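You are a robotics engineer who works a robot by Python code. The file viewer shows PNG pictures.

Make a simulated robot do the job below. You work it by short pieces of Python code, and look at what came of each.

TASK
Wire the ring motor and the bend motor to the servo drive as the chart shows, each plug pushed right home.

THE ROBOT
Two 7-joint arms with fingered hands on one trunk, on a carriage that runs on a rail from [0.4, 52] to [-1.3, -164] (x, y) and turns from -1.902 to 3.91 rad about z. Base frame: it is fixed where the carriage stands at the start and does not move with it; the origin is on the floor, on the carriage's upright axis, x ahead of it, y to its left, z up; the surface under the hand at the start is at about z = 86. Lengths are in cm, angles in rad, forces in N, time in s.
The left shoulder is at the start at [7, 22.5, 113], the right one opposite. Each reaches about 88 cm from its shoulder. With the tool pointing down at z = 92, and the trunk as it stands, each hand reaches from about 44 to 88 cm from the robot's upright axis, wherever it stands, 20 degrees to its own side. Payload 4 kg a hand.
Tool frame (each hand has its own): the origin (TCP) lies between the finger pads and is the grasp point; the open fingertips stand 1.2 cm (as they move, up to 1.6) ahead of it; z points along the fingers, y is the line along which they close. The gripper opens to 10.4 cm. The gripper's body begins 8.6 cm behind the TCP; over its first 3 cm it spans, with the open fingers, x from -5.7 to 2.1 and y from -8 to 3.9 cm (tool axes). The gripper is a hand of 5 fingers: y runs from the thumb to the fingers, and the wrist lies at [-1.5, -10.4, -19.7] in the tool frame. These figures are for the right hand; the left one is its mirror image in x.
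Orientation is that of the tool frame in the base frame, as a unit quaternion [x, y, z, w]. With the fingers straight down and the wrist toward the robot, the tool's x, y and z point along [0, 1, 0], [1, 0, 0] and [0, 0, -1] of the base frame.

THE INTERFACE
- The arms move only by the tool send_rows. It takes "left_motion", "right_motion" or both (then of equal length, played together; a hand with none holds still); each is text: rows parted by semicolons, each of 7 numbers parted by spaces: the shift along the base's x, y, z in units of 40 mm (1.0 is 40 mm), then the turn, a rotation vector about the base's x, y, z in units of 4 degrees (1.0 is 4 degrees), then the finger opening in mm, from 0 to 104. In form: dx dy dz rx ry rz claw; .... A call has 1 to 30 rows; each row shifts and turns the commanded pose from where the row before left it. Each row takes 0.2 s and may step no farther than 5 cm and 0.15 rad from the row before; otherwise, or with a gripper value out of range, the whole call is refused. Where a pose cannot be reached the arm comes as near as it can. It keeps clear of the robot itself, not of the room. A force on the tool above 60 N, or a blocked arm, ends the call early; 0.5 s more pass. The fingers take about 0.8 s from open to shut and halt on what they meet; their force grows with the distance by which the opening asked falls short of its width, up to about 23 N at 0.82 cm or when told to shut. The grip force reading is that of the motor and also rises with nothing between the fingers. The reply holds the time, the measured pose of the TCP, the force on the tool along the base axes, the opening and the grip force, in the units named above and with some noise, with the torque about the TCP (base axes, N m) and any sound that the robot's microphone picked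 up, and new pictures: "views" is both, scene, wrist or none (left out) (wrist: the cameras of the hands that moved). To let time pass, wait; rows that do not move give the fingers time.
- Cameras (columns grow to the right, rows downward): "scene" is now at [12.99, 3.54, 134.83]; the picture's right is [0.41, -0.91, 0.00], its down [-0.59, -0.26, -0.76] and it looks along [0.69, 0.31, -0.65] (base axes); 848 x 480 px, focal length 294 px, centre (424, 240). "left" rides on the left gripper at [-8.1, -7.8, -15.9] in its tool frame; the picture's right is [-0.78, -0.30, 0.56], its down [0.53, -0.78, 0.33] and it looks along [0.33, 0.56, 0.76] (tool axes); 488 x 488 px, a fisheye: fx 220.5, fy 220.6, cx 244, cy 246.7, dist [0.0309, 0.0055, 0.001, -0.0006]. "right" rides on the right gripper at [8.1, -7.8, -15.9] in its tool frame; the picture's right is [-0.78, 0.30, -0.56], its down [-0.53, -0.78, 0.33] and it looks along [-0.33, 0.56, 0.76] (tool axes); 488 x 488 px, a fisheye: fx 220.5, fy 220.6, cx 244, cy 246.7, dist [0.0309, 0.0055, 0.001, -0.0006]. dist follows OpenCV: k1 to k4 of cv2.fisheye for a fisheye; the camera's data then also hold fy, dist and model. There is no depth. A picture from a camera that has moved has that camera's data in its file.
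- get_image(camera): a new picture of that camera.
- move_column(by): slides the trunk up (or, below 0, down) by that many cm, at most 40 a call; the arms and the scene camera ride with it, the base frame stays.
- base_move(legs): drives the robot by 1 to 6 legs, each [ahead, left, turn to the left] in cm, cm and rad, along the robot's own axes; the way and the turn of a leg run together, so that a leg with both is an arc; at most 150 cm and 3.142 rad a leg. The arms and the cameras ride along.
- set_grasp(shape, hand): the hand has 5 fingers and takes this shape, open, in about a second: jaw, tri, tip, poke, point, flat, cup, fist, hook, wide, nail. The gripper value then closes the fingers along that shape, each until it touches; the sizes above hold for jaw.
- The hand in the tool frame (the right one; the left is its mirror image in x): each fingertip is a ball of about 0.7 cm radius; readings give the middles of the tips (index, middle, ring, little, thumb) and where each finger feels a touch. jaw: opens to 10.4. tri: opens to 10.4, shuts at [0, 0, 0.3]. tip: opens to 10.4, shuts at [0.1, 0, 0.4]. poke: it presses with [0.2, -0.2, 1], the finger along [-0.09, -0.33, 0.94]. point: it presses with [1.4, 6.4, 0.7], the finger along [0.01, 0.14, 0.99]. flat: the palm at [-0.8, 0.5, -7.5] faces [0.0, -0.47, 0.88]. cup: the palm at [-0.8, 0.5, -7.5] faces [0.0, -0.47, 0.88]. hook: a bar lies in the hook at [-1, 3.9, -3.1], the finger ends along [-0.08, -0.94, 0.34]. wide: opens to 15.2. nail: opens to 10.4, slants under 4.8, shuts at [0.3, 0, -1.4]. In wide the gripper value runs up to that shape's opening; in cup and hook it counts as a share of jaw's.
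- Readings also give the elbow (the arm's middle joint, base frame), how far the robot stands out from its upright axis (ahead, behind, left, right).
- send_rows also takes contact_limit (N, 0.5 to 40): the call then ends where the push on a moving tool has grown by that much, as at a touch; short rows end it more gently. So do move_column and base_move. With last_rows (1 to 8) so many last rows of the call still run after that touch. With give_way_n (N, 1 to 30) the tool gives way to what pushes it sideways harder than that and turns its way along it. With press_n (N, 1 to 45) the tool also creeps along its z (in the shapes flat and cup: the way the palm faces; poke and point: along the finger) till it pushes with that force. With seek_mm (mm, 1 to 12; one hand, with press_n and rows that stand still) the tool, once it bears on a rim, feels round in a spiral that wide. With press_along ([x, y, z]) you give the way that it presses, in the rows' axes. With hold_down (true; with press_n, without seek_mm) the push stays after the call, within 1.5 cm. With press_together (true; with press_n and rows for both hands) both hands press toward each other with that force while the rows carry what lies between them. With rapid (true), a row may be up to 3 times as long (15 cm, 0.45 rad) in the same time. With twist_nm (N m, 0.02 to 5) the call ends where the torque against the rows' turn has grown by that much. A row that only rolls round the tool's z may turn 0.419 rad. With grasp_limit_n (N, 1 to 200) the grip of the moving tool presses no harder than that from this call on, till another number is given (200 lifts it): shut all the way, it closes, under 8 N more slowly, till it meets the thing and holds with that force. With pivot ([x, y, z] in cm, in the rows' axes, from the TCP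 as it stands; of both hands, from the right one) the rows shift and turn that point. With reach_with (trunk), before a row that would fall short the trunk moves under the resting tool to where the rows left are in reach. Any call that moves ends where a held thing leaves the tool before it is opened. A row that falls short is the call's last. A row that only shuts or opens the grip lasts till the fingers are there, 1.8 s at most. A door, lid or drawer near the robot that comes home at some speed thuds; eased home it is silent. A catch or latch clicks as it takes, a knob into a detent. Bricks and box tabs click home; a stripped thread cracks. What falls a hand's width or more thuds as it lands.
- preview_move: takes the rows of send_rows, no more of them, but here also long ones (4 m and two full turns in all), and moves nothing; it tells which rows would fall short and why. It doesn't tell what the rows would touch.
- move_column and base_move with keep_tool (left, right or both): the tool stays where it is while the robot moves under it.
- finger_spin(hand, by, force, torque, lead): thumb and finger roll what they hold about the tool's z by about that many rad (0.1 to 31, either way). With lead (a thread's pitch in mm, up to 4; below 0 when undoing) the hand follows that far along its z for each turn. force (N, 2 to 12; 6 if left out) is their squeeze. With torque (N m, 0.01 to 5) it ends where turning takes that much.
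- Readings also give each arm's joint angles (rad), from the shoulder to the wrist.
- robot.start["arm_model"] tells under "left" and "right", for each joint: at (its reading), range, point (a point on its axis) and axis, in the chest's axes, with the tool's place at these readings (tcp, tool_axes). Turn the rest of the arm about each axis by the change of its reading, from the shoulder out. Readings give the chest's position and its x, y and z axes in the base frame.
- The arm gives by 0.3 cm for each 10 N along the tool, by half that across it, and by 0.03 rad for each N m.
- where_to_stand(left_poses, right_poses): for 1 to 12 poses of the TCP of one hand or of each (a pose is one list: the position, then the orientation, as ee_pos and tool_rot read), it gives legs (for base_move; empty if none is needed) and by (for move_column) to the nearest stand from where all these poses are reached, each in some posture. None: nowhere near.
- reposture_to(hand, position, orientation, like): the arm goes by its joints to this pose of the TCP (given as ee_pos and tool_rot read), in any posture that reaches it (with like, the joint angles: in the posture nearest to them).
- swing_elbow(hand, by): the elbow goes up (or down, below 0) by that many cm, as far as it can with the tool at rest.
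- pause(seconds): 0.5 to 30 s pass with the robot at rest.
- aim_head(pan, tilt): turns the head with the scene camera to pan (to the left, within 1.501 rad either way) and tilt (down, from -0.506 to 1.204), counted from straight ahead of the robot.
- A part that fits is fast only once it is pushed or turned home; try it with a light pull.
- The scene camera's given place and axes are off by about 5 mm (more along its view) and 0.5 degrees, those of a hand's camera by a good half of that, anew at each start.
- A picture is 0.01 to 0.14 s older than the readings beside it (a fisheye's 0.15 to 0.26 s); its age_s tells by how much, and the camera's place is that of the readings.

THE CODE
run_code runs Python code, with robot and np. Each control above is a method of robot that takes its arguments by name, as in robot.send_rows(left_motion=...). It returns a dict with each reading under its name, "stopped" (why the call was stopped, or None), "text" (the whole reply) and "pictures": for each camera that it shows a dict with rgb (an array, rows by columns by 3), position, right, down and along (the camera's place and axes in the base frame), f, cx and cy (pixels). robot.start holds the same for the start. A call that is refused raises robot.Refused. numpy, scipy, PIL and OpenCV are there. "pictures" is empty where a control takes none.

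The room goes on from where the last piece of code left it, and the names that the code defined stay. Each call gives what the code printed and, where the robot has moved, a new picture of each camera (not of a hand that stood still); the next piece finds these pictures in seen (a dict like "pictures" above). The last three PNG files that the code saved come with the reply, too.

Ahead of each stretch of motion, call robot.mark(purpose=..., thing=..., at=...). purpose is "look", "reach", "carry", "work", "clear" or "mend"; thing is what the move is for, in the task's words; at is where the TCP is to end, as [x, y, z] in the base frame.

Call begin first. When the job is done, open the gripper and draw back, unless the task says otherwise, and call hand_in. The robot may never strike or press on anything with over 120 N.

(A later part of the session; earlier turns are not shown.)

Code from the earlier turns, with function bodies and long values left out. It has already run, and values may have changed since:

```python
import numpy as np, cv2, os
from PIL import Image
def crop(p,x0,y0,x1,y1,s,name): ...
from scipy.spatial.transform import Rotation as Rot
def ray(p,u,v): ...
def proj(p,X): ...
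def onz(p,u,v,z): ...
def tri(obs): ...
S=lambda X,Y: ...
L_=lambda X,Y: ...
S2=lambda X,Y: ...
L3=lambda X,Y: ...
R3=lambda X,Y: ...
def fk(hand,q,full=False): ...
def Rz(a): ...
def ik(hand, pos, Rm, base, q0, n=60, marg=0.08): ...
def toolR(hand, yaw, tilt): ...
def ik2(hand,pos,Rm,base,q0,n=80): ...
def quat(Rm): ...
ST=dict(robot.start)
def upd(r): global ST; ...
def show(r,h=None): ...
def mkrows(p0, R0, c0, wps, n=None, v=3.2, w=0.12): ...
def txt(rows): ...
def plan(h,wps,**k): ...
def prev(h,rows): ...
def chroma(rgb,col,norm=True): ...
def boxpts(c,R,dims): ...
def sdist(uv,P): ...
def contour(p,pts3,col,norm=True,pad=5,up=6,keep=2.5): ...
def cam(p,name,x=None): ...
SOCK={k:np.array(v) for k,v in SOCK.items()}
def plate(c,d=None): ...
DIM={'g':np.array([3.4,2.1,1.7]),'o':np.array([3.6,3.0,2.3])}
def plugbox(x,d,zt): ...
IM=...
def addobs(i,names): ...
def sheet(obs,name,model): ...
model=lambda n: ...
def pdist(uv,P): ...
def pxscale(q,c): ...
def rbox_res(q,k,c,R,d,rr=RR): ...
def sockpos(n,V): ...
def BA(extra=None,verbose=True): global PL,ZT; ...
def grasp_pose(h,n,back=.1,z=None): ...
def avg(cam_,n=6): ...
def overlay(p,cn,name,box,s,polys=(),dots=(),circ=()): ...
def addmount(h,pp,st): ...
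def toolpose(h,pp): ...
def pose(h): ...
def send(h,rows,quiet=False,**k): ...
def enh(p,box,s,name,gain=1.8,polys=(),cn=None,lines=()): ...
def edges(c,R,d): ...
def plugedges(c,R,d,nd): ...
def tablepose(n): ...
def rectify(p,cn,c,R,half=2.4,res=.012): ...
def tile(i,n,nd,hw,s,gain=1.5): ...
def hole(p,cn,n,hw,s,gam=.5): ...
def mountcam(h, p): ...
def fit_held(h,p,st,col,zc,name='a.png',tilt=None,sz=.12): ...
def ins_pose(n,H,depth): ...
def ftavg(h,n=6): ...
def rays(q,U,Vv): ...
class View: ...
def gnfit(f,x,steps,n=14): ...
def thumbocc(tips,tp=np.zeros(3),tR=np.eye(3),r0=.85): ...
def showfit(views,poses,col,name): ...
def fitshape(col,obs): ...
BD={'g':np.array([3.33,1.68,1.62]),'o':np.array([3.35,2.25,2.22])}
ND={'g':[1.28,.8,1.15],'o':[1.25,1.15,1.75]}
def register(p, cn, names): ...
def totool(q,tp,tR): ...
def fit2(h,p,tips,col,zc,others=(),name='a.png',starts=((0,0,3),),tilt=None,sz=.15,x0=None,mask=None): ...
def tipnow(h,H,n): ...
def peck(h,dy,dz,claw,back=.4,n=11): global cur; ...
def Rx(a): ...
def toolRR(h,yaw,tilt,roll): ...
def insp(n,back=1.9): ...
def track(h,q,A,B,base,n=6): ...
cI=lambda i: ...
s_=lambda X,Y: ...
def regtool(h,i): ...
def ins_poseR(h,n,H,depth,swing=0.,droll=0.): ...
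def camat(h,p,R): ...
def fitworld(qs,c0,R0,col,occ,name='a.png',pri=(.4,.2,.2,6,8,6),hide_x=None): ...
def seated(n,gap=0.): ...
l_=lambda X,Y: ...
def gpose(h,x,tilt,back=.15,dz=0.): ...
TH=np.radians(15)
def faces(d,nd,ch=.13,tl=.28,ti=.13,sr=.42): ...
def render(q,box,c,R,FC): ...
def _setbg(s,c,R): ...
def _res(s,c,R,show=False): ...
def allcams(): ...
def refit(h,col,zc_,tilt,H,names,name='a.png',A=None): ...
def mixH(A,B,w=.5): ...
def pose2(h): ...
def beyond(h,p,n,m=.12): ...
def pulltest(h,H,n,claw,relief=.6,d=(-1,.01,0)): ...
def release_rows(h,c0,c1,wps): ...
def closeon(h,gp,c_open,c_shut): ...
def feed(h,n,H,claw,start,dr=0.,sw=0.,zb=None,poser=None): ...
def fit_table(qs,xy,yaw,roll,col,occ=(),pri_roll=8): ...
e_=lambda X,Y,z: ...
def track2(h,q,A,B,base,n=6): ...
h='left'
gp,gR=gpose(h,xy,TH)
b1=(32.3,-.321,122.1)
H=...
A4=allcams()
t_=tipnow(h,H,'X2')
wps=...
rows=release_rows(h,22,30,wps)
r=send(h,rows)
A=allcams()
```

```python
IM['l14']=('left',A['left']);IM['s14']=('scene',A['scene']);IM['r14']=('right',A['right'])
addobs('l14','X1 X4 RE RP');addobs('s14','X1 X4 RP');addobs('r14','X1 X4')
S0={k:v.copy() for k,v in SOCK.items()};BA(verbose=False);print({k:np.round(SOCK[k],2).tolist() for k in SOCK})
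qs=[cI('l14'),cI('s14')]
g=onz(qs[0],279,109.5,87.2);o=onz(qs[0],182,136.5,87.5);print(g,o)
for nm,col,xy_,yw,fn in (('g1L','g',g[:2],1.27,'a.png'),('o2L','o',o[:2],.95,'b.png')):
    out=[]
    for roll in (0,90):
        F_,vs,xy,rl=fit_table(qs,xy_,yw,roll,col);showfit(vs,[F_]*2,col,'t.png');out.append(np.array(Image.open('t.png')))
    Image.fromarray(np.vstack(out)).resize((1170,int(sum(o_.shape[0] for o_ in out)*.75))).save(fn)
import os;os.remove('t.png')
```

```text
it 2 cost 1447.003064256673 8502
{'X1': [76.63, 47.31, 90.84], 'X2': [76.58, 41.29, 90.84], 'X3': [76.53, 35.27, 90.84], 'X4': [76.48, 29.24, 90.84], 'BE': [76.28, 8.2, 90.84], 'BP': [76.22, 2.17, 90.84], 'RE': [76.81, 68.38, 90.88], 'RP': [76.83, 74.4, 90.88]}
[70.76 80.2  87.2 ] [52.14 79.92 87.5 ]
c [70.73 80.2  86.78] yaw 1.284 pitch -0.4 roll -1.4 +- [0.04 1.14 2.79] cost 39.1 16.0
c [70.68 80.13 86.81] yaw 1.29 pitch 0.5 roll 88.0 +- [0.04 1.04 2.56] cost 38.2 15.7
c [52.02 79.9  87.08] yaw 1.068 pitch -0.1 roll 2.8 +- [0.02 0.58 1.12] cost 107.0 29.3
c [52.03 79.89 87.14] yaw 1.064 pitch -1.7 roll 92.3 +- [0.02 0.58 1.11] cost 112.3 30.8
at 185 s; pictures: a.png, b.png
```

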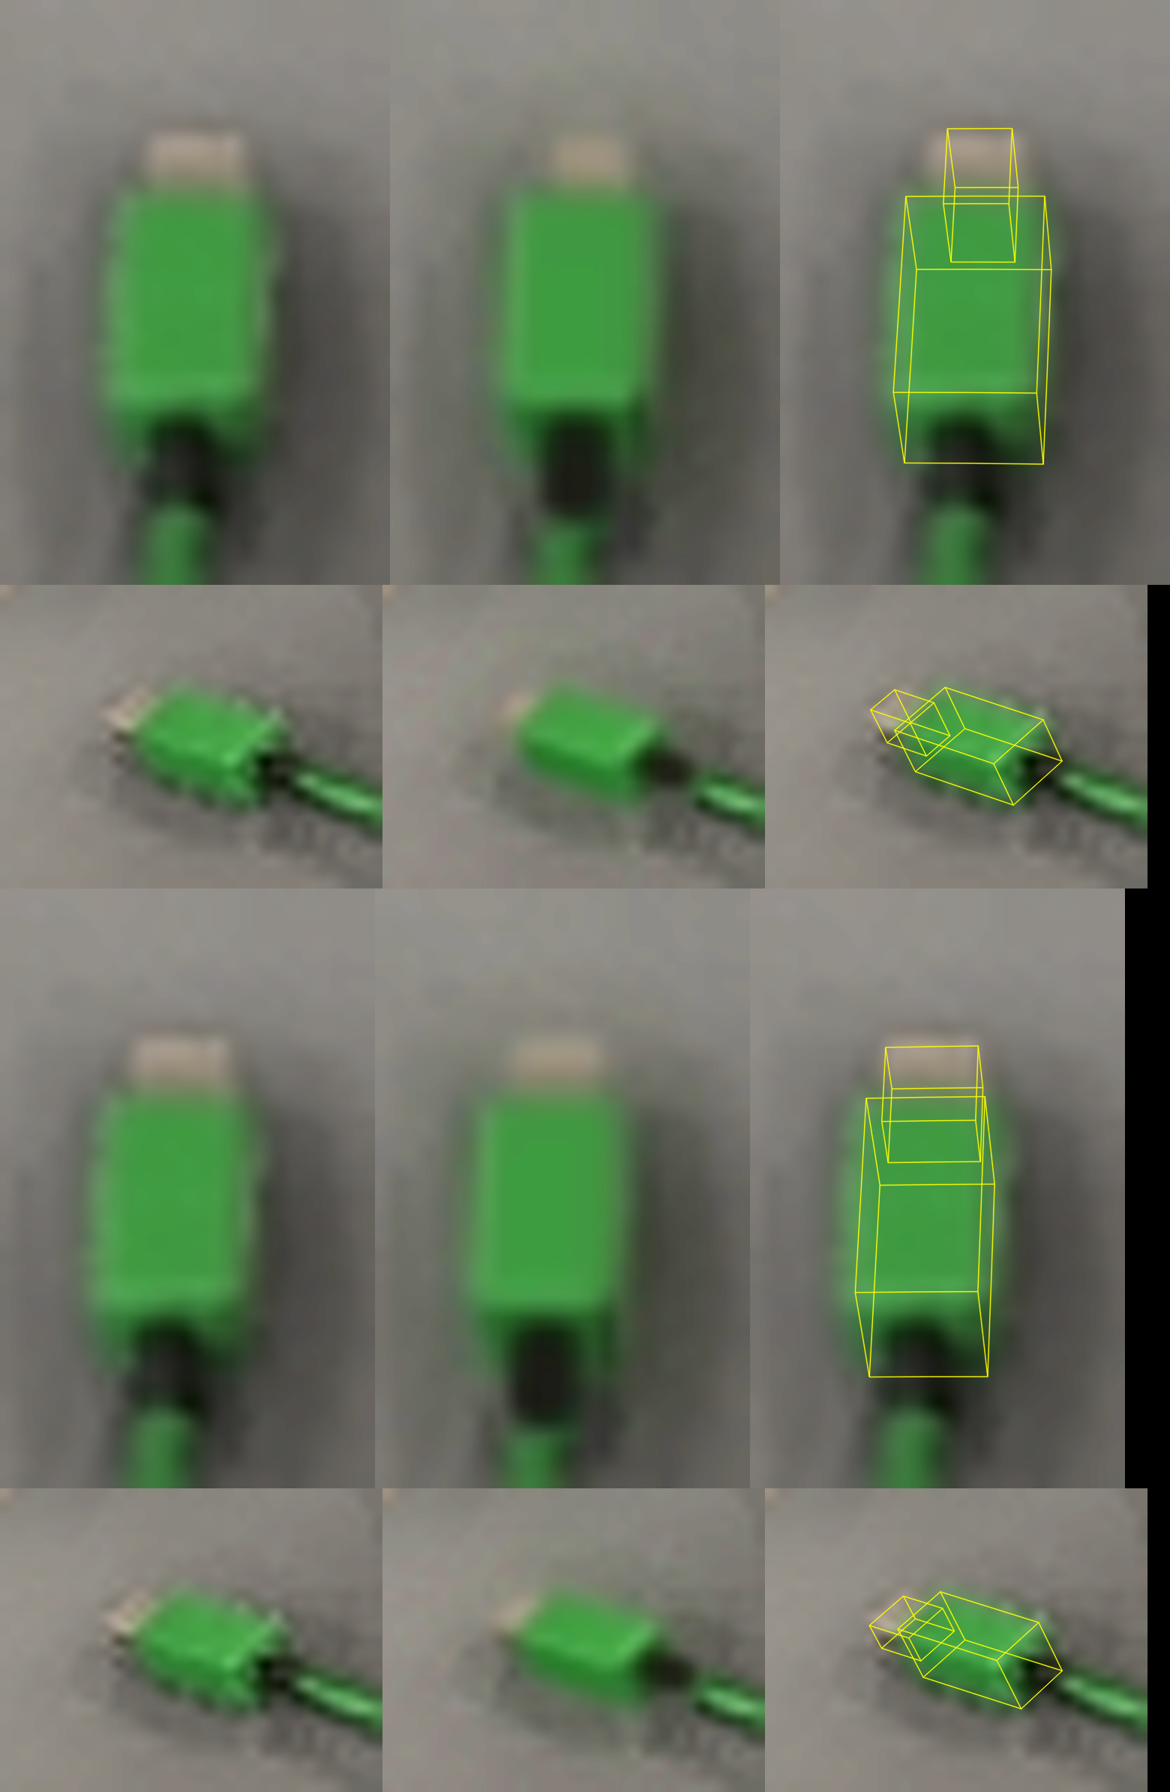

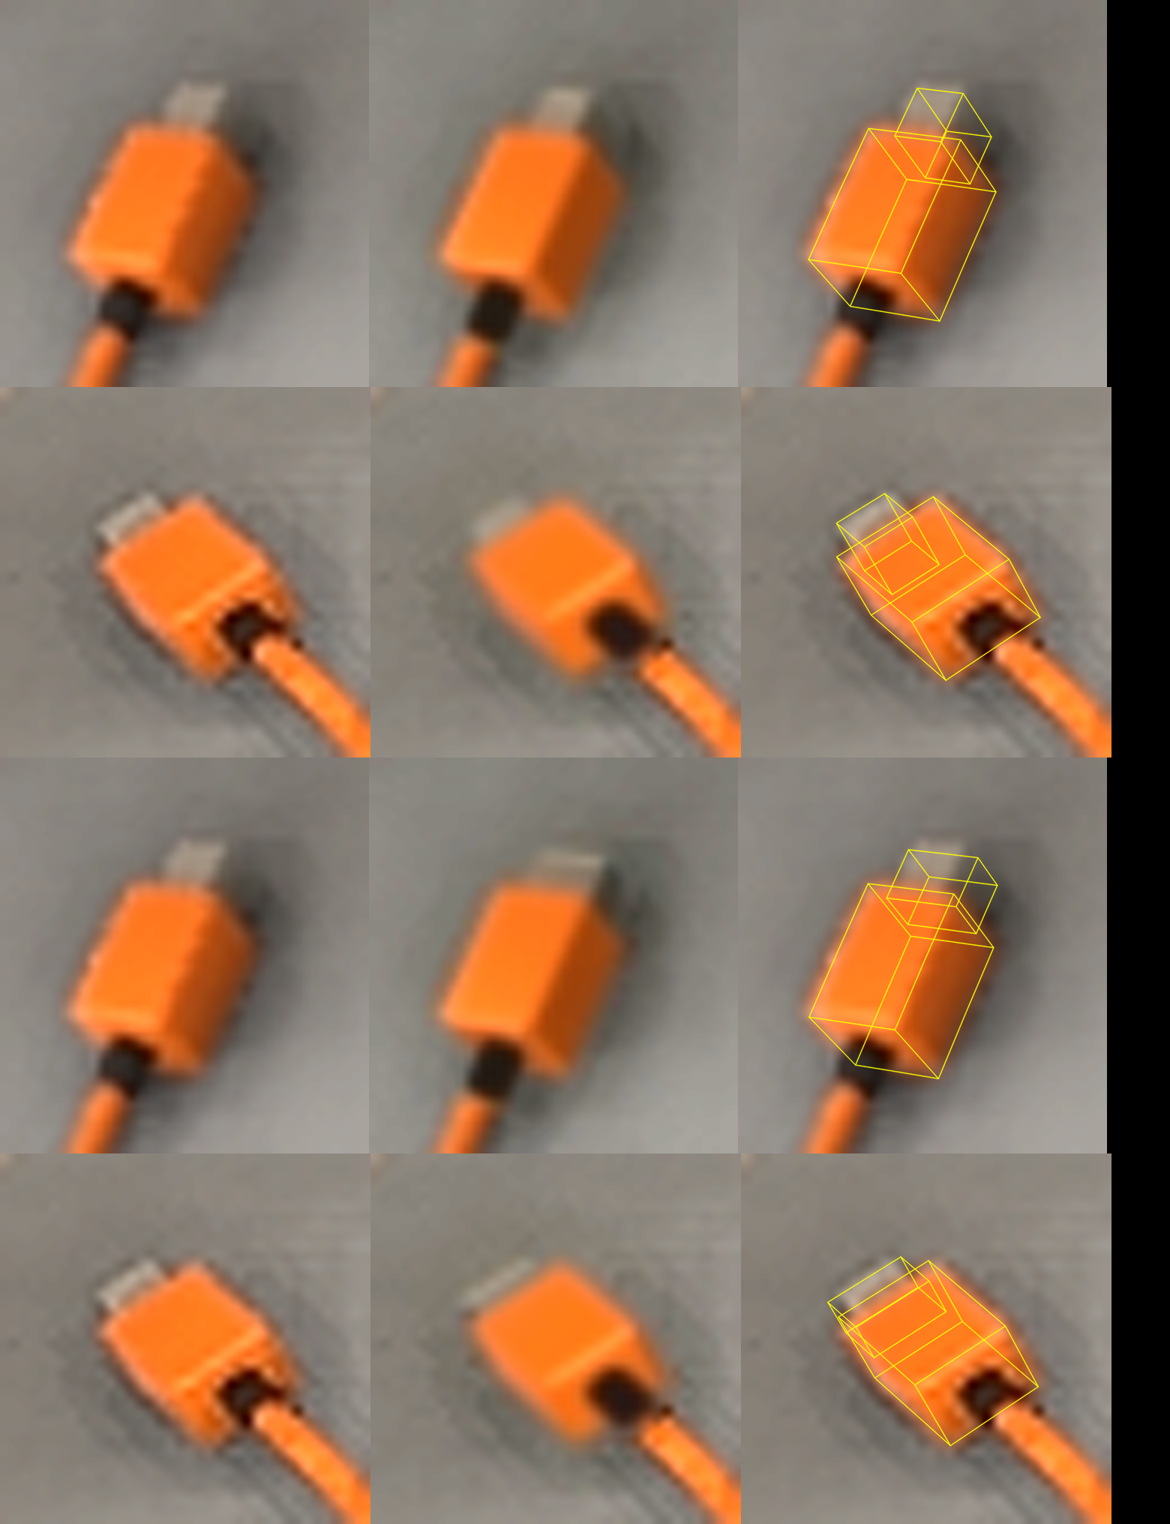

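```python
qs=[cI('l13'),cI('s14'),cI('r14')]
F_,vs,xy1,rl=fit_table([cI('l13'),cI('s14')],[59.4,58.9],1.6,0,'o',pri_roll=2)
# green cable beside o1L: triangulate by height scan between l13 and l14/s14
def gmask(q):
    a=q['rgb'].astype(float);return a[...,1]-.5*(a[...,0]+a[...,2])
from scipy.ndimage import map_coordinates
Q=[cI('l13'),cI('l14'),cI('s14')];G=[gmask(q) for q in Q]
for y in [54,55,56,57,58,59,60,61,62,63,65]:
    X,Z=np.meshgrid(np.arange(57.5,66,.05),np.arange(86.1,88.2,.05));Pp=np.c_[X.ravel(),np.full(X.size,y),Z.ravel()]
    sc=0
    for q,g_ in zip(Q,G):
        uv=proj(q,Pp)-.5;sc=sc+np.clip(map_coordinates(cv2.GaussianBlur(g_,(0,0),1.2),[uv[:,1],uv[:,0]],order=1),0,None)
    print(y,Pp[sc.argmax()],round(sc.max()))
gp,gR=gpose(h,xy1,TH);print(gp)
qn=np.array(ST['left_joint angles'])
for b2 in [(32.3,-.321,130),(32.3,-.321,133),(32.3,-.321,127)]:
    hov=(gp+[-.2,2.5,7],gR)
    q,e,P,m=ik2(h,hov[0],hov[1],b2,[1.26,.77,-1.83,.94,-1.34,1.74,.59]);print(b2,'hover',q,round(e,3),round(m,2),P[3],P[5]);qh=q.copy()
    a_=hov
    for w_ in [(gp,gR),(gp+[.5,-3,6],toolRR(h,1.45,TH,0)),(np.array([63,47,96.]),toolRR(h,.8,TH,np.radians(25))),(np.array([66,45,95.]),toolRR(h,.2,TH,np.radians(60))),(np.array([69,48,92.]),toolRR(h,0,TH,np.radians(86))),(np.array([75,48,91.2]),toolRR(h,0,TH,np.radians(85)))]:
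        q,em,P,mm,ey,ez=track2(h,q,a_,w_,b2);a_=w_;print('   ',q,round(em,3),round(mm,2),P[3],P[5])
```

```text
Traceback (most recent call last):
  File "code90", line 3, in <module>
    F_,vs,xy1,rl=fit_table([cI('l13'),cI('s14')],[59.4,58.9],1.6,0,'o',pri_roll=2)
                 ~~~~~~~~~^^^^^^^^^^^^^^^^^^^^^^^^^^^^^^^^^^^^^^^^^^^^^^^^^^^^^^^^
  File "code60", line 8, in fit_table
    x=np.zeros(6);vs=[View(q,*un(x),col,FCS[col],occ=occ,sy=.6,sc=1.1) for q in qs]
                      ~~~~^^^^^^^^^^^^^^^^^^^^^^^^^^^^^^^^^^^^^^^^^^^^
  File "code28", line 56, in __init__
    s.ycc=cv2.cvtColor(s.rgb,cv2.COLOR_RGB2YCrCb).astype(np.float32)
          ~~~~~~~~~~~~^^^^^^^^^^^^^^^^^^^^^^^^^^^
cv2.error: OpenCV(4.12.0) /io/opencv/modules/imgproc/src/color.cpp:199: error: (-215:Assertion failed) !_src.empty() in function 'cvtColor'
at 185 s; pictures: none, as the robot has not moved
```

```python
F_,vs,xy1,rl=fit_table([cI('s14'),cI('r14')],[59.4,58.9],1.6,0,'o',pri_roll=2) if proj(cI('r14'),[59.4,58.9,87])[0]>25 else fit_table([cI('s14')],[59.4,58.9],1.6,0,'o',pri_roll=2)
def gmask(q):
    a=q['rgb'].astype(float);return a[...,1]-.5*(a[...,0]+a[...,2])
from scipy.ndimage import map_coordinates
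Q=[cI('l13'),cI('l14'),cI('s14')];G=[cv2.GaussianBlur(gmask(q),(0,0),1.2) for q in Q]
for y in [54,55,56,57,58,59,60,61,62,63,65]:
    X,Z=np.meshgrid(np.arange(57.5,66,.05),np.arange(86.1,88.2,.05));Pp=np.c_[X.ravel(),np.full(X.size,y),Z.ravel()]
    sc=0
    for q,g_ in zip(Q,G):
        uv=proj(q,Pp)-.5;sc=sc+np.clip(map_coordinates(g_,[uv[:,1],uv[:,0]],order=1),0,None)
    print(y,Pp[sc.argmax()],round(sc.max()))
gp,gR=gpose(h,xy1,TH);print(gp)
qn=np.array(ST['left_joint angles'])
for b2 in [(32.3,-.321,130),(32.3,-.321,133),(32.3,-.321,127)]:
    hov=(gp+[-.2,2.5,7],gR)
    q,e,P,m=ik2(h,hov[0],hov[1],b2,[1.26,.77,-1.83,.94,-1.34,1.74,.59]);print(b2,'hover',q,round(e,3),round(m,2),P[3],P[5]);qh=q.copy()
    a_=hov
    for w_ in [(gp,gR),(gp+[.5,-3,6],toolRR(h,1.45,TH,0)),(np.array([63,47,96.]),toolRR(h,.8,TH,np.radians(25))),(np.array([66,45,95.]),toolRR(h,.2,TH,np.radians(60))),(np.array([69,48,92.]),toolRR(h,0,TH,np.radians(86))),(np.array([75,48,91.2]),toolRR(h,0,TH,np.radians(85)))]:
        q,em,P,mm,ey,ez=track2(h,q,a_,w_,b2);a_=w_;print('   ',q,round(em,3),round(mm,2),P[3],P[5])
```

```text
c [59.37 58.9  87.1 ] yaw 1.603 pitch 1.3 roll -0.4 +- [0.05 1.41 1.33] cost 63.4 41.1
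54 [58.55 54.   87.1 ] 99
55 [59.45 55.   87.7 ] 72
56 [60.2 56.  87.9] 73
57 [60.8 57.  87.8] 100
58 [61.4 58.  87.6] 92
59 [62.   59.   87.35] 91
60 [62.45 60.   86.8 ] 92
61 [62.95 61.   86.55] 95
62 [63.4 62.  86.3] 84
63 [63.95 63.   86.75] 58
65 [64.85 65.   86.75] 57
[59.38 58.75 87.57]
(32.3, -0.321, 130) hover [ 1.44  0.88 -1.91  1.1  -1.29  1.82  0.63] 0.0 0.19 [ 43.55  67.96 126.3 ] [ 69.82  55.03 113.23]
    [ 1.27  0.75 -1.83  0.92 -1.34  1.74  0.6 ] 0.0 0.2 [ 44.44  64.22 121.63] [ 70.02  52.53 106.23]
    [ 1.44  0.75 -1.93  1.1  -1.31  1.8   0.61] 0.0 0.21 [ 45.33  64.13 125.85] [ 69.45  47.99 112.23]
    [ 1.47  0.86 -1.8   1.62 -1.78  1.54  0.48] 0.0 0.25 [ 43.94  67.42 127.16] [ 59.56  41.2  117.33]
    [ 1.    1.17 -1.34  1.7  -1.83  0.87 -0.31] 0.0 0.55 [ 35.82  76.41 122.25] [ 57.4   54.42 113.37]
    [ 0.62  1.04 -0.93  1.19 -0.97  0.85 -1.46] 0.0 0.87 [ 34.08  74.91 115.65] [ 62.45  65.89 103.72]
    [ 0.79  0.85 -0.92  0.8  -1.04  1.02 -1.56] 0.0 0.77 [ 38.47  69.01 114.12] [ 68.45  65.68 103.23]
(32.3, -0.321, 133) hover [ 1.36  0.85 -1.87  1.04 -1.32  1.78  0.6 ] 0.0 0.22 [ 43.72  67.1  127.41] [ 69.82  55.03 113.23]
    [ 1.19  0.7  -1.79  0.82 -1.37  1.72  0.55] 0.0 0.24 [ 44.35  62.77 122.49] [ 70.02  52.53 106.23]
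    [ 1.36  0.72 -1.9   1.04 -1.35  1.77  0.58] 0.0 0.24 [ 45.34  63.26 126.83] [ 69.45  47.99 112.23]
    [ 1.39  0.85 -1.79  1.58 -1.83  1.51  0.48] 0.0 0.29 [ 43.96  66.95 128.36] [ 59.56  41.2  117.33]
    [ 0.94  1.14 -1.34  1.65 -1.86  0.82 -0.32] 0.0 0.59 [ 36.    75.82 123.97] [ 57.4   54.42 113.37]
    [ 0.59  0.98 -0.9   1.1  -0.97  0.86 -1.53] 0.0 0.92 [ 34.21  73.57 116.83] [ 62.45  65.89 103.72]
    [ 0.78  0.77 -0.89  0.67 -1.04  1.04 -1.65] 0.0 0.63 [ 38.94  66.91 115.73] [ 68.45  65.68 103.23]
(32.3, -0.321, 127) hover [ 1.52  0.9  -1.94  1.15 -1.26  1.85  0.65] 0.0 0.15 [ 43.33  68.64 125.11] [ 69.82  55.03 113.23]
    [ 1.34  0.79 -1.87  1.01 -1.31  1.77  0.63] 0.0 0.17 [ 44.43  65.37 120.66] [ 70.02  52.53 106.23]
    [ 1.52  0.78 -1.97  1.15 -1.28  1.83  0.63] 0.0 0.17 [ 45.24  64.83 124.81] [ 69.45  47.99 112.23]
    [ 1.55  0.88 -1.83  1.65 -1.73  1.58  0.48] 0.0 0.22 [ 43.86  67.79 125.96] [ 59.56  41.2  117.33]
    [ 1.06  1.2  -1.33  1.74 -1.8   0.93 -0.3 ] 0.0 0.51 [ 35.66  76.9  120.46] [ 57.4   54.42 113.37]
    [ 0.66  1.1  -0.95  1.26 -0.97  0.85 -1.39] 0.0 0.82 [ 33.96  76.   114.42] [ 62.45  65.89 103.72]
    [ 0.81  0.91 -0.95  0.91 -1.04  1.01 -1.48] 0.0 0.87 [ 38.19  70.62 112.62] [ 68.45  65.68 103.23]
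at 185 s; pictures: none, as the robot has not moved
```

```python
b2=(32.3,-.321,133)
def jpath(hand,qa,qb,base,n=12):
    Rb=Rz(base[1]);c=np.array([0.008*base[0],base[0],base[2]])
    for u in np.linspace(0,1,n+1):
        T,RT,P,Ax=fk(hand,qa*(1-u)+qb*u,True);p_=Rb@T+c;R_=Rb@RT
        print(round(u,2),'tcp',p_.round(1),'cam',camat(hand,p_,R_).round(1),'elb',(Rb@P[3]+c).round(1),'wr',(Rb@P[5]+c).round(1))
hov=(gp+[-.15,2.2,8],gR)
qh,e,P,m=ik2(h,hov[0],hov[1],b2,[1.36,.85,-1.87,1.04,-1.32,1.78,.6]);print(qh,e,m)
jpath(h,qn,qh,b2)
print('chart', tri([(cI('s14'),345,76),(cI('r14'),0,0)]) if 0 else onz(cI('s14'),422,215,98.3))
```

```text
[ 1.39  0.85 -1.89  1.06 -1.31  1.79  0.62] 4.736951571734001e-16 0.21358553035413763
0.0 tcp [ 61.6  52.1 111.9] cam [ 65.2  53.4 131. ] elb [ 37.9  74.3 125. ] wr [ 55.7  49.  133.2]
0.08 tcp [ 68.8  49.2 112. ] cam [ 67.9  50.9 131.3] elb [ 38.5  73.7 125.1] wr [ 57.5  48.6 131.2]
0.17 tcp [ 74.8  46.5 113.5] cam [ 69.3  47.9 132.1] elb [ 39.1  73.1 125.2] wr [ 59.   48.4 129.2]
0.25 tcp [ 79.   43.4 115.6] cam [ 69.   44.5 132.3] elb [ 39.6  72.5 125.3] wr [ 60.5  48.3 127.2]
0.33 tcp [ 80.9  39.8 117.2] cam [ 67.3  41.3 131. ] elb [ 40.1  71.9 125.4] wr [ 61.8  48.3 125.2]
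0.42 tcp [ 80.6  36.  117.3] cam [ 64.5  39.  127.8] elb [ 40.6  71.3 125.6] wr [ 63.   48.5 123.2]
0.5 tcp [ 78.6  32.9 115.3] cam [ 61.6  38.6 123. ] elb [ 41.1  70.7 125.9] wr [ 64.1  48.9 121.3]
0.58 tcp [ 75.3  31.3 111.3] cam [ 59.4  40.7 117.5] elb [ 41.6  70.1 126.1] wr [ 65.2  49.4 119.6]
0.67 tcp [ 71.4  32.2 105.8] cam [ 58.5  45.  112.7] elb [ 42.1  69.5 126.4] wr [ 66.2  50.1 118.1]
0.75 tcp [ 67.5  36.1 100. ] cam [ 59.1  50.8 109.7] elb [ 42.5  69.  126.8] wr [ 67.2  51.  116.7]
0.83 tcp [64.1 42.9 95.6] cam [ 61.   56.7 109. ] elb [ 43.   68.4 127.2] wr [ 68.1  52.1 115.6]
0.92 tcp [61.3 51.7 93.8] cam [ 63.8  61.6 110.4] elb [ 43.4  67.8 127.6] wr [ 69.   53.4 114.8]
1.0 tcp [59.2 61.  95.6] cam [ 66.9  64.9 113. ] elb [ 43.8  67.2 128. ] wr [ 69.9  54.7 114.2]
chart [77.03 38.   98.3 ]
at 185 s; pictures: none, as the robot has not moved
```

```python
robot.mark(purpose='reach',thing='orange plug for X1',at=gp.tolist())
r=upd(robot.move_column(by=11));show(r,h)
hov=(gp+[-.15,2.2,10],gR)
qh,e,P,m=ik2(h,hov[0],hov[1],b2,qh)
try:
    r=upd(robot.reposture_to(hand=h,position=hov[0].tolist(),orientation=Rot.from_matrix(hov[1]).as_quat().tolist(),like=qh.tolist()));show(r,h)
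except robot.Refused as ex: print('refused',ex)
```

```text
t 186.6 stopped: None | base [0.39, 32.07, -0.321] chest [0.3, 32.38, 133.07]
left pos [61.69, 51.89, 111.85] rot [-0.152, 0.957, -0.197, 0.149] F [0.2, 0.4, -0.4] T [0.01, 0.02, -0.02] w 4.12 g 0.1
   q [1.023, 1.08, -0.873, 1.894, 1.114, -1.983, 2.889] elb [37.94, 74.13, 125.18] tips [[-0.64, 2.69, 0.42], [1.11, 2.8, 0.34], [2.87, 2.81, -0.03], [4.3, 3.01, -1.25], [0.0, -2.9, 0.37]]
t 191.9 stopped: None | base [0.39, 32.07, -0.321] chest [0.3, 32.36, 133.2]
left pos [59.24, 60.87, 97.63] rot [0.712, -0.69, -0.093, -0.089] F [0.7, 0.1, -0.3] T [-0.03, 0.01, -0.03] w 4.12 g 0.0
   q [1.422, 0.881, -1.881, 1.098, -1.304, 1.824, 0.637] elb [43.46, 67.93, 129.23] tips [[-0.6, 2.83, 0.42], [1.11, 2.8, 0.34], [2.87, 2.81, -0.03], [4.3, 3.01, -1.25], [0.0, -2.9, 0.37]]
at 192 s; pictures: scene, right, left
```

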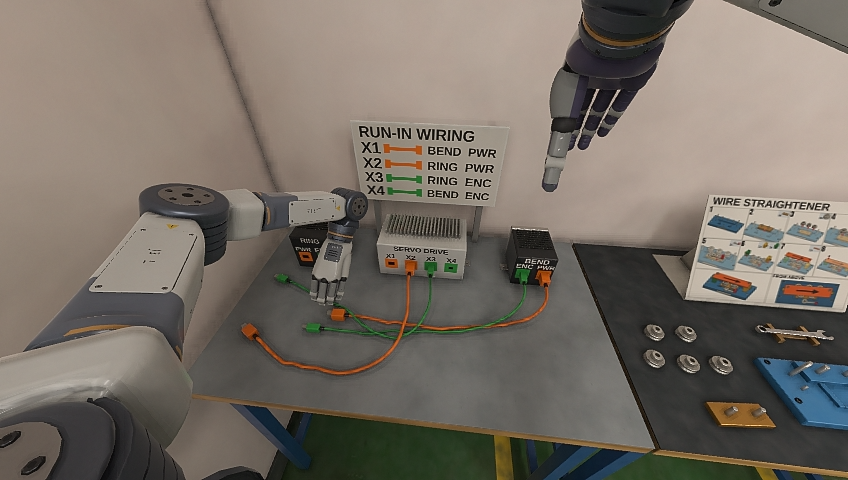

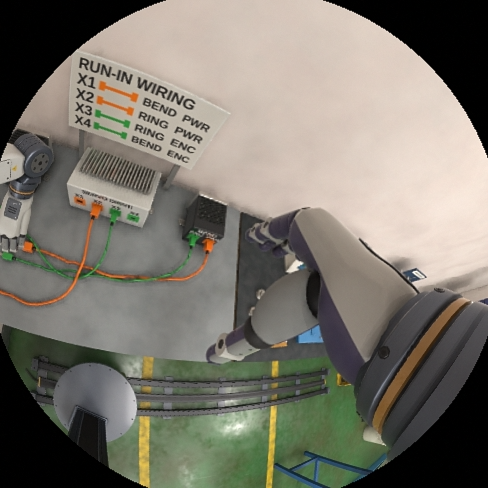

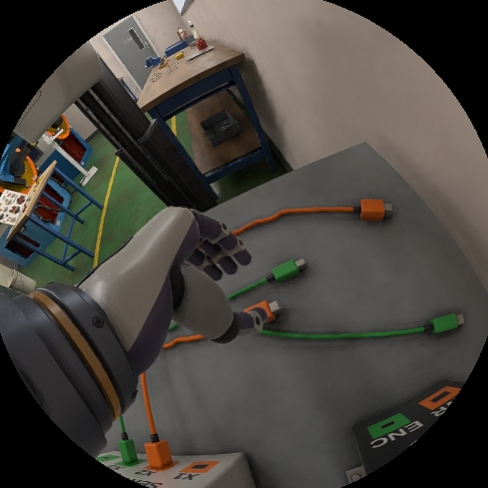

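```python
A=allcams();F_,vs,xyg2,rl=fit_table([cam(A['left'],'left'),cam(A['scene'],'scene')],[55,64.25],1.6,0,'g',pri_roll=2)
IM['l15']=('left',A['left']);addobs('l15','X1 RE')
rows=plan(h,[(gp+[-.12,2.2,3],gR,34),(gp+[-.12,2.2,.35],gR,33)],v=2.4);prev(h,rows)
r=send(h,rows)
A=allcams()
enh(A['left'],(170,220,330,380),5,'a.png',gain=1.7,cn='left',lines=plugedges(np.array([xy1[0],xy1[1],87.03]),Rz(xy1[2]),DIM['o']-.06,ND['o']))
```

```text
c [54.8  64.56 86.85] yaw 1.6 pitch -1.3 roll -1.0 +- [0.02 0.64 1.42] cost 94.4 23.6
7 rows: every row is in reach
left fingertips at the last pose, as now bent (base frame): [[56.4, 61.7, 87.6], [56.4, 60.1, 87.2], [56.5, 58.3, 87.1], [56.3, 56.6, 87.9], [62.1, 61.3, 87.6]]
t 193.6 stopped: None | base [0.39, 32.07, -0.321] chest [0.3, 32.36, 133.2]
left pos [59.16, 61.09, 87.71] rot [0.712, -0.69, -0.094, -0.089] F [-0.6, -0.1, -0.3] T [-0.01, -0.01, 0.0] w 3.34 g 0.0
   q [1.223, 0.737, -1.881, 0.838, -1.316, 1.682, 0.515] elb [44.1, 63.89, 123.7] tips [[-0.63, 2.27, 0.42], [1.16, 2.37, 0.38], [2.82, 2.36, 0.1], [4.31, 2.59, -1.23], [-0.01, -2.5, 0.26]]
   extra {"left joints allow a turn about the tool's z of": [3.84, -2.094]}
   fine [59.18 60.94 87.84]
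at 194 s; pictures: scene, left, a.png
```

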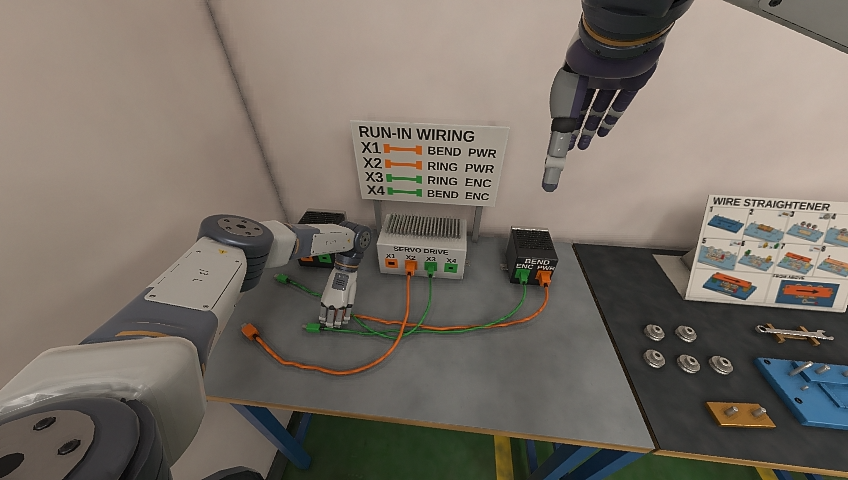

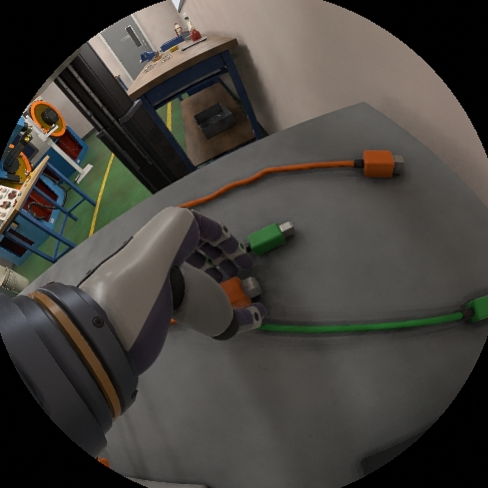

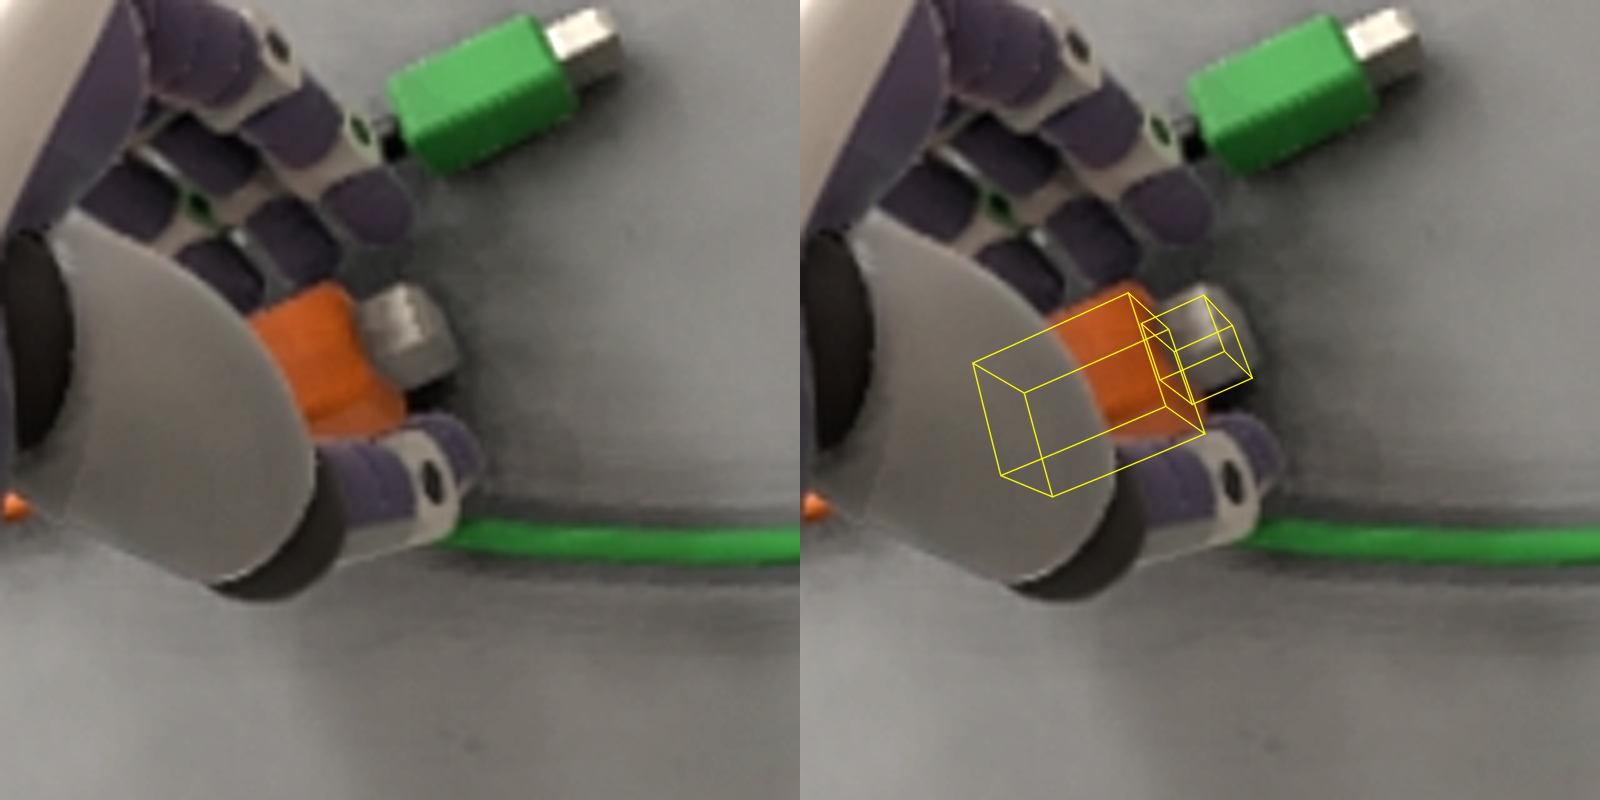

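```python
tp,tR=toolpose(h,A['left']);tips=np.array(ST['left_fingertips'])
F_,vs,xy,rl=fit_table([cam(A['left'],'left')],[59.25,59.05],1.6,0,'o',occ=thumbocc(tips,tp,tR),pri_roll=1);showfit(vs,[F_],'o','b.png')
if np.linalg.norm(xy[:2]-[59.25,59.05])>.3 or abs(xy[2]-1.6)>.08: xy=np.array([59.25,59.05,1.6])
gp,_=gpose(h,xy,TH);print(gp)
p,R=pose2(h);d=gp-p+[-.05,0,0]
r=send(h,[np.r_[d[:2]*f_/4,d[2]*g_/4,0,0,0,c_] for f_,g_,c_ in [(.2,.3,33),(.35,.3,33),(.3,.2,33),(.15,.2,33),(0,0,26),(0,0,11),(0,0,11)]])
zg=pose2(h)[0][2];print(zg)
A=allcams()
enh(A['left'],(170,220,330,380),5,'a.png',gain=1.7)
```

```text
c [59.21 59.13 87.15] yaw 1.564 pitch -2.6 roll -0.4 +- [0.03 0.64 0.69] cost 371.8 63.9
[59.21 58.98 87.57]
t 195.9 stopped: None | base [0.39, 32.07, -0.321] chest [0.3, 32.36, 133.2]
left pos [59.21, 59.09, 87.64] rot [0.712, -0.69, -0.093, -0.089] F [-0.7, 0.2, -0.2] T [0.01, 0.04, 0.0] w 1.96 g 22.8
   q [1.222, 0.705, -1.874, 0.838, -1.309, 1.684, 0.546] elb [44.73, 62.95, 123.22] tips [[-0.52, 1.75, 0.48], [1.13, 1.78, 0.34], [2.66, 1.38, 0.07], [4.38, 1.35, -1.3], [-0.07, -1.5, 0.26]]
   extra {'left_mean force': [-0.37, 0.05, 0.13], 'left_touch': [[-0.54, 1.35, 0.46], [1.15, 1.24, 0.41], [2.33, 1.1, 0.04], None, [-0.07, -1.05, 0.13]], 'right_mean force': [0.37, -0.29, 0.16], "left joints allow a turn about the tool's z of": [3.84, -2.094]}
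   fine [59.3  58.99 87.68]
87.66100586048145
at 196 s; pictures: scene, left, b.png, a.png
```

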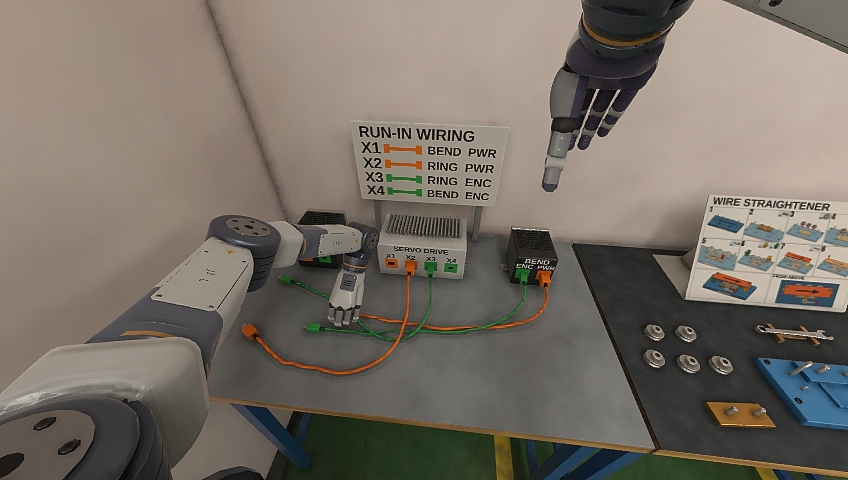

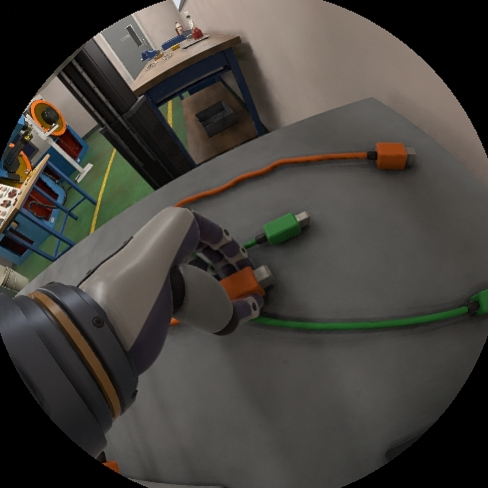

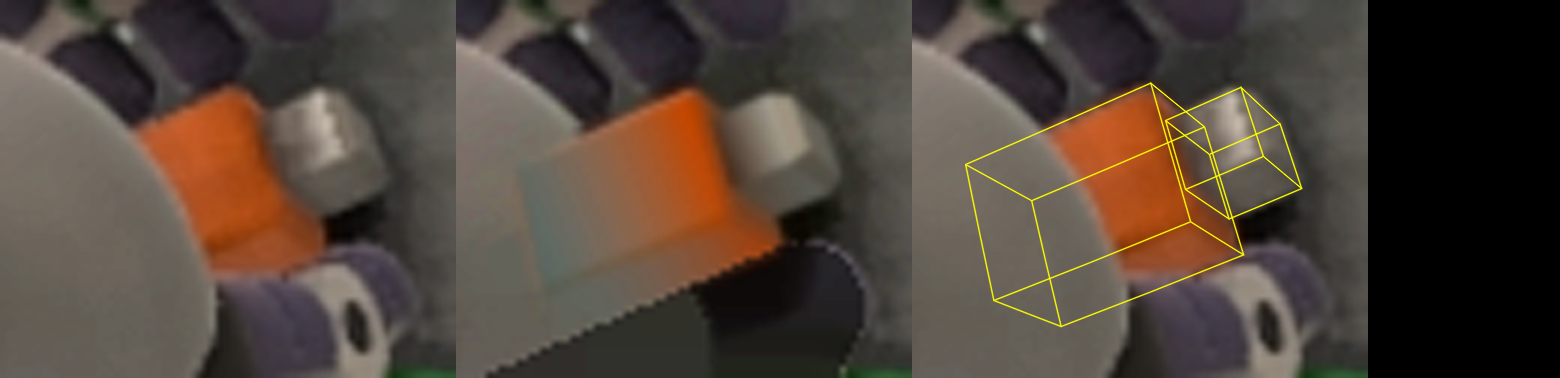

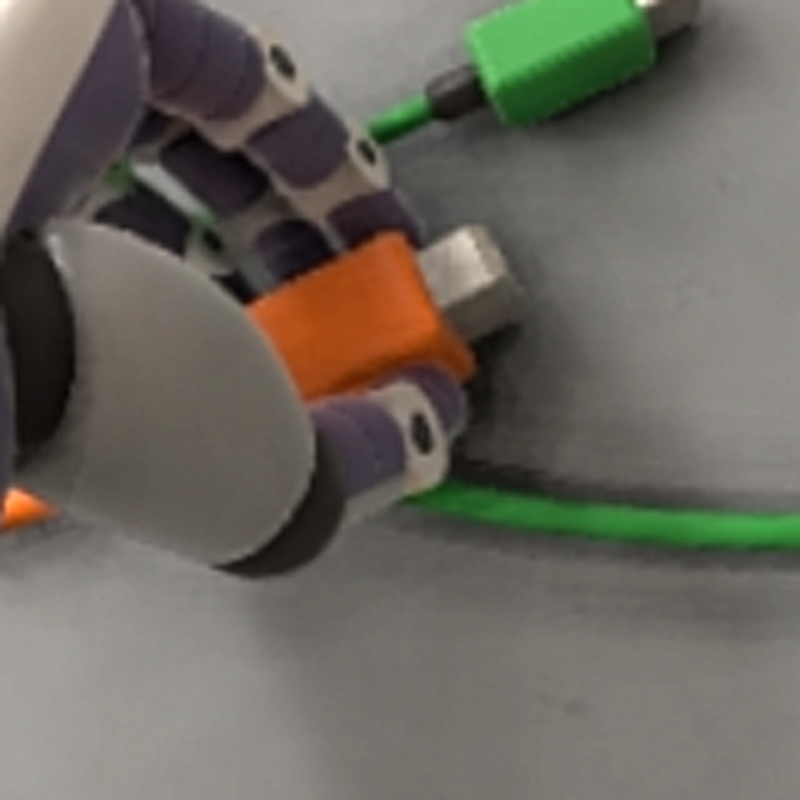

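```python
H_old=H
H=fit2(h,A['left'],ST['left_fingertips'],'o',zg-85.93-1.11,others=[],name='a.png',starts=((-.4,0,0,0,0,0),),tilt=TH)
R0=toolR(h,0,TH)
print('front face ahead of TCP',(R0@H[0])[0]+BD['o'][0]/2,'tips',(R0@np.array(ST['left_fingertips']).T).T)
```

```text
x [-0.38  0.26 -0.13  4.1  -3.62  2.38] +- [0.03 0.04 0.06 1.   1.01 0.52] cost 212.5 centre [-0.18  0.4  -0.75] tip [ 2.74  0.51 -0.56]
front face ahead of TCP 1.4968026703894783 tips [[ 0.63  1.75 -0.33]
 [-1.    1.78 -0.62]
 [-2.55  1.38 -0.76]
 [-4.57  1.35  0.12]
 [ 0.13 -1.5  -0.23]]
at 196 s; pictures: a.png
```

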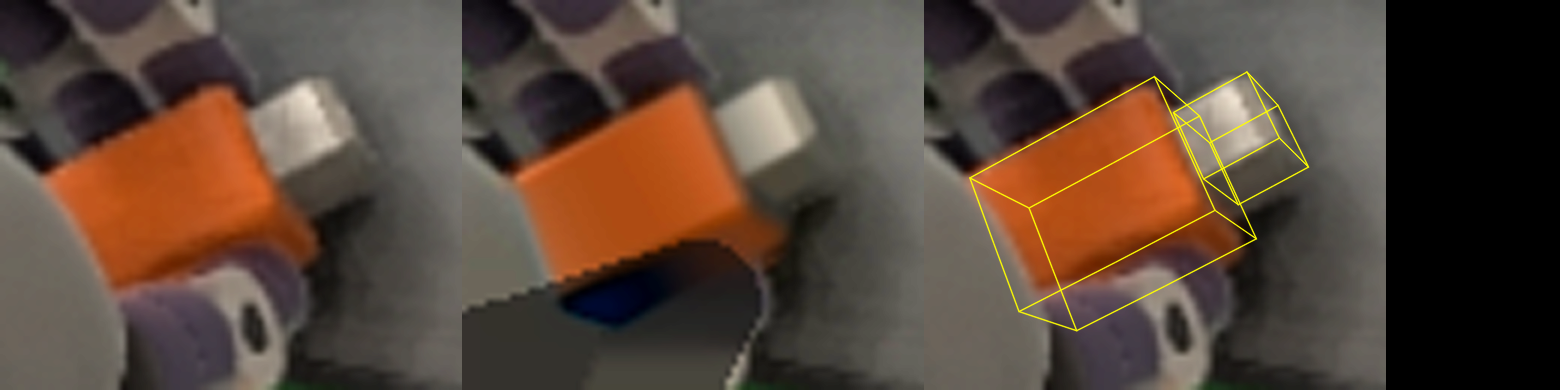

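```python
r=send(h,[[0,0,0,0,0,0,27],[0,-.22/4,0,0,0,0,28],[0,-.22/4,0,0,0,0,28],[0,0,0,0,0,0,24],[0,0,0,0,0,0,11],[0,0,0,0,0,0,11]])
zg=pose2(h)[0][2]
A=allcams()
H=fit2(h,A['left'],ST['left_fingertips'],'o',zg-85.93-1.11,others=[],name='a.png',starts=((0,0,0,0,0,0),),tilt=TH)
print('front face ahead of TCP',(R0@H[0])[0]+BD['o'][0]/2)
p,R=pose(h)
wps=[(p+[0,-1.2,3.5],R,9),(np.array([59.5,50,96.5]),toolRR(h,1.25,TH,np.radians(5)),9),(np.array([62.5,43,98.]),toolRR(h,.6,TH,np.radians(35)),9),(np.array([66.5,45,95.5]),toolRR(h,.12,TH,np.radians(68)),9),(np.array([68.8,SOCK['X1'][1]+.7,92.6]),toolRR(h,0,TH,np.radians(85)),9)]
rows=plan(h,wps,v=2.8,w=.125);prev(h,rows)
```

```text
t 198.5 stopped: None | base [0.39, 32.07, -0.321] chest [0.3, 32.36, 133.2]
left pos [59.19, 58.64, 87.66] rot [0.712, -0.69, -0.093, -0.089] F [0.5, -0.1, -0.5] T [-0.01, 0.01, -0.02] w 1.96 g 23.4
   q [1.223, 0.7, -1.873, 0.84, -1.309, 1.686, 0.553] elb [44.65, 62.64, 123.27] tips [[-0.69, 1.83, 0.42], [1.04, 1.99, 0.31], [2.66, 1.38, 0.07], [4.28, 1.5, -1.23], [-0.09, -1.44, 0.19]]
   extra {'left_mean force': [-0.32, -0.14, -0.16], 'left_touch': [[-0.69, 1.44, 0.38], [1.06, 1.55, 0.37], [2.7, 0.72, -0.02], None, [-0.09, -0.95, 0.18]], 'right_mean force': [0.06, -0.05, 0.04], "left joints allow a turn about the tool's z of": [3.84, -2.094]}
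   fine [59.27 58.55 87.61]
x [-0.22  0.15  0.22  0.42  1.56  1.69] +- [0.02 0.04 0.06 0.79 0.76 0.54] cost 185.2 centre [-0.02  0.38 -0.38] tip [ 2.9   0.47 -0.46]
front face ahead of TCP 1.654440539971934
22 rows: every row is in reach
left fingertips at the last pose, as now bent (base frame): [[69.5, 48.1, 90.7], [67.8, 47.6, 90.6], [66.1, 47.5, 91.2], [64.3, 48.3, 91.2], [68.9, 47.8, 94.0]]
at 198 s; pictures: scene, left, a.png
```

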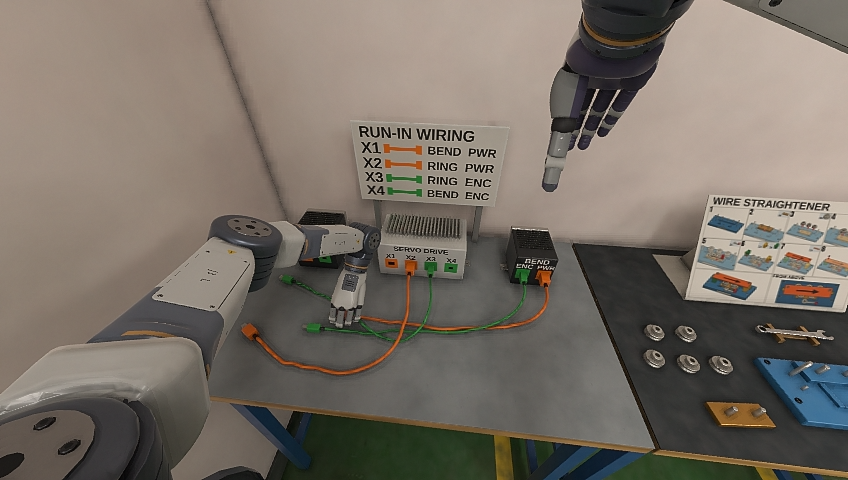

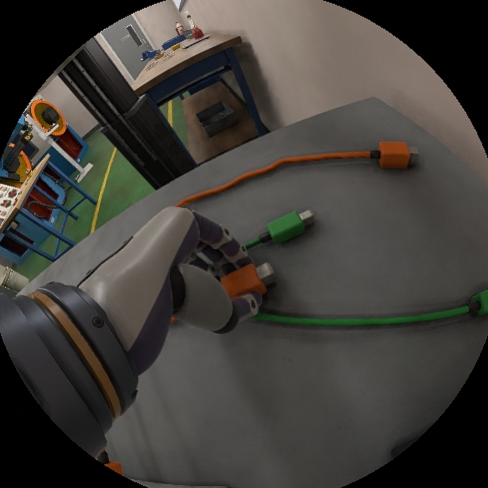

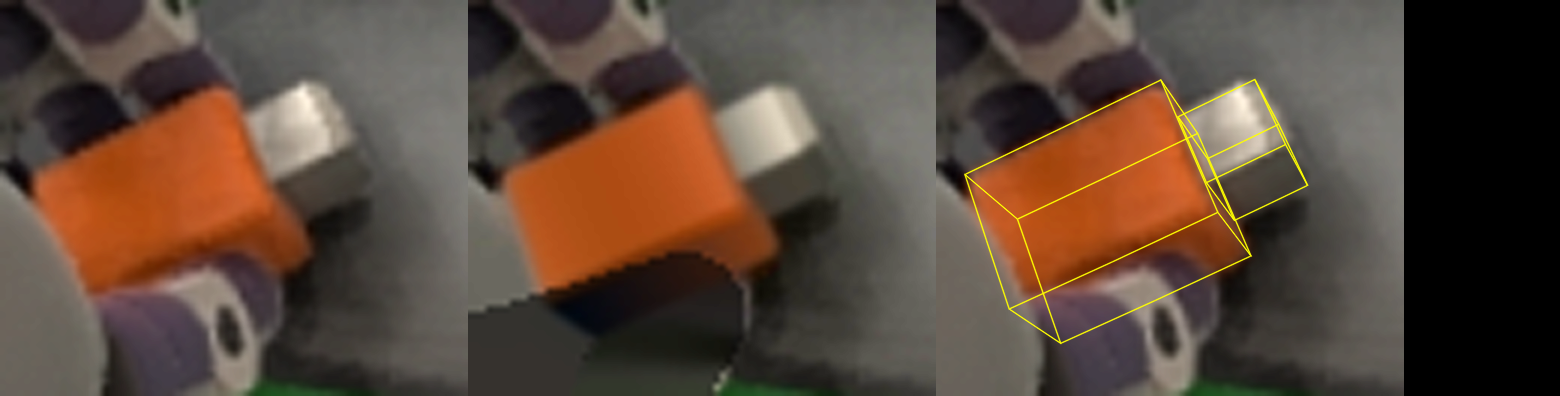

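```python
robot.mark(purpose='carry',thing='orange plug to X1',at=[74.9,47.9,91.2])
rows=plan(h,wps[:3],v=2.8,w=.125)
r=send(h,rows)
A=allcams()
enh(A['scene'],(180,170,600,410),3.6,'a.png',gain=1.4)
enh(A['left'],(0,0,488,488),2,'b.png',gain=1.5)
```

```text
t 201.7 stopped: None | base [0.39, 32.07, -0.321] chest [0.3, 32.37, 132.86]
left pos [62.36, 43.05, 98.1] rot [-0.318, 0.89, -0.249, 0.209] F [0.5, 1.4, -0.3] T [0.07, -0.05, 0.04] w 1.82 g 23.2
   q [1.504, 0.904, -1.894, 1.768, -1.89, 1.316, 0.466] elb [43.36, 68.11, 130.87] tips [[-0.69, 1.83, 0.42], [1.11, 1.84, 0.34], [2.69, 1.18, 0.03], [4.3, 1.38, -1.16], [-0.29, -1.39, 0.23]]
   extra {'left_touch': [[-0.74, 1.55, 0.38], [1.03, 1.38, 0.41], [2.62, 0.57, -0.07], None, [-0.19, -0.86, 0.17]], "left joints allow a turn about the tool's z of": [1.396, -4.712]}
   fine [62.41 43.11 97.98]
at 202 s; pictures: scene, left, a.png, b.png
```

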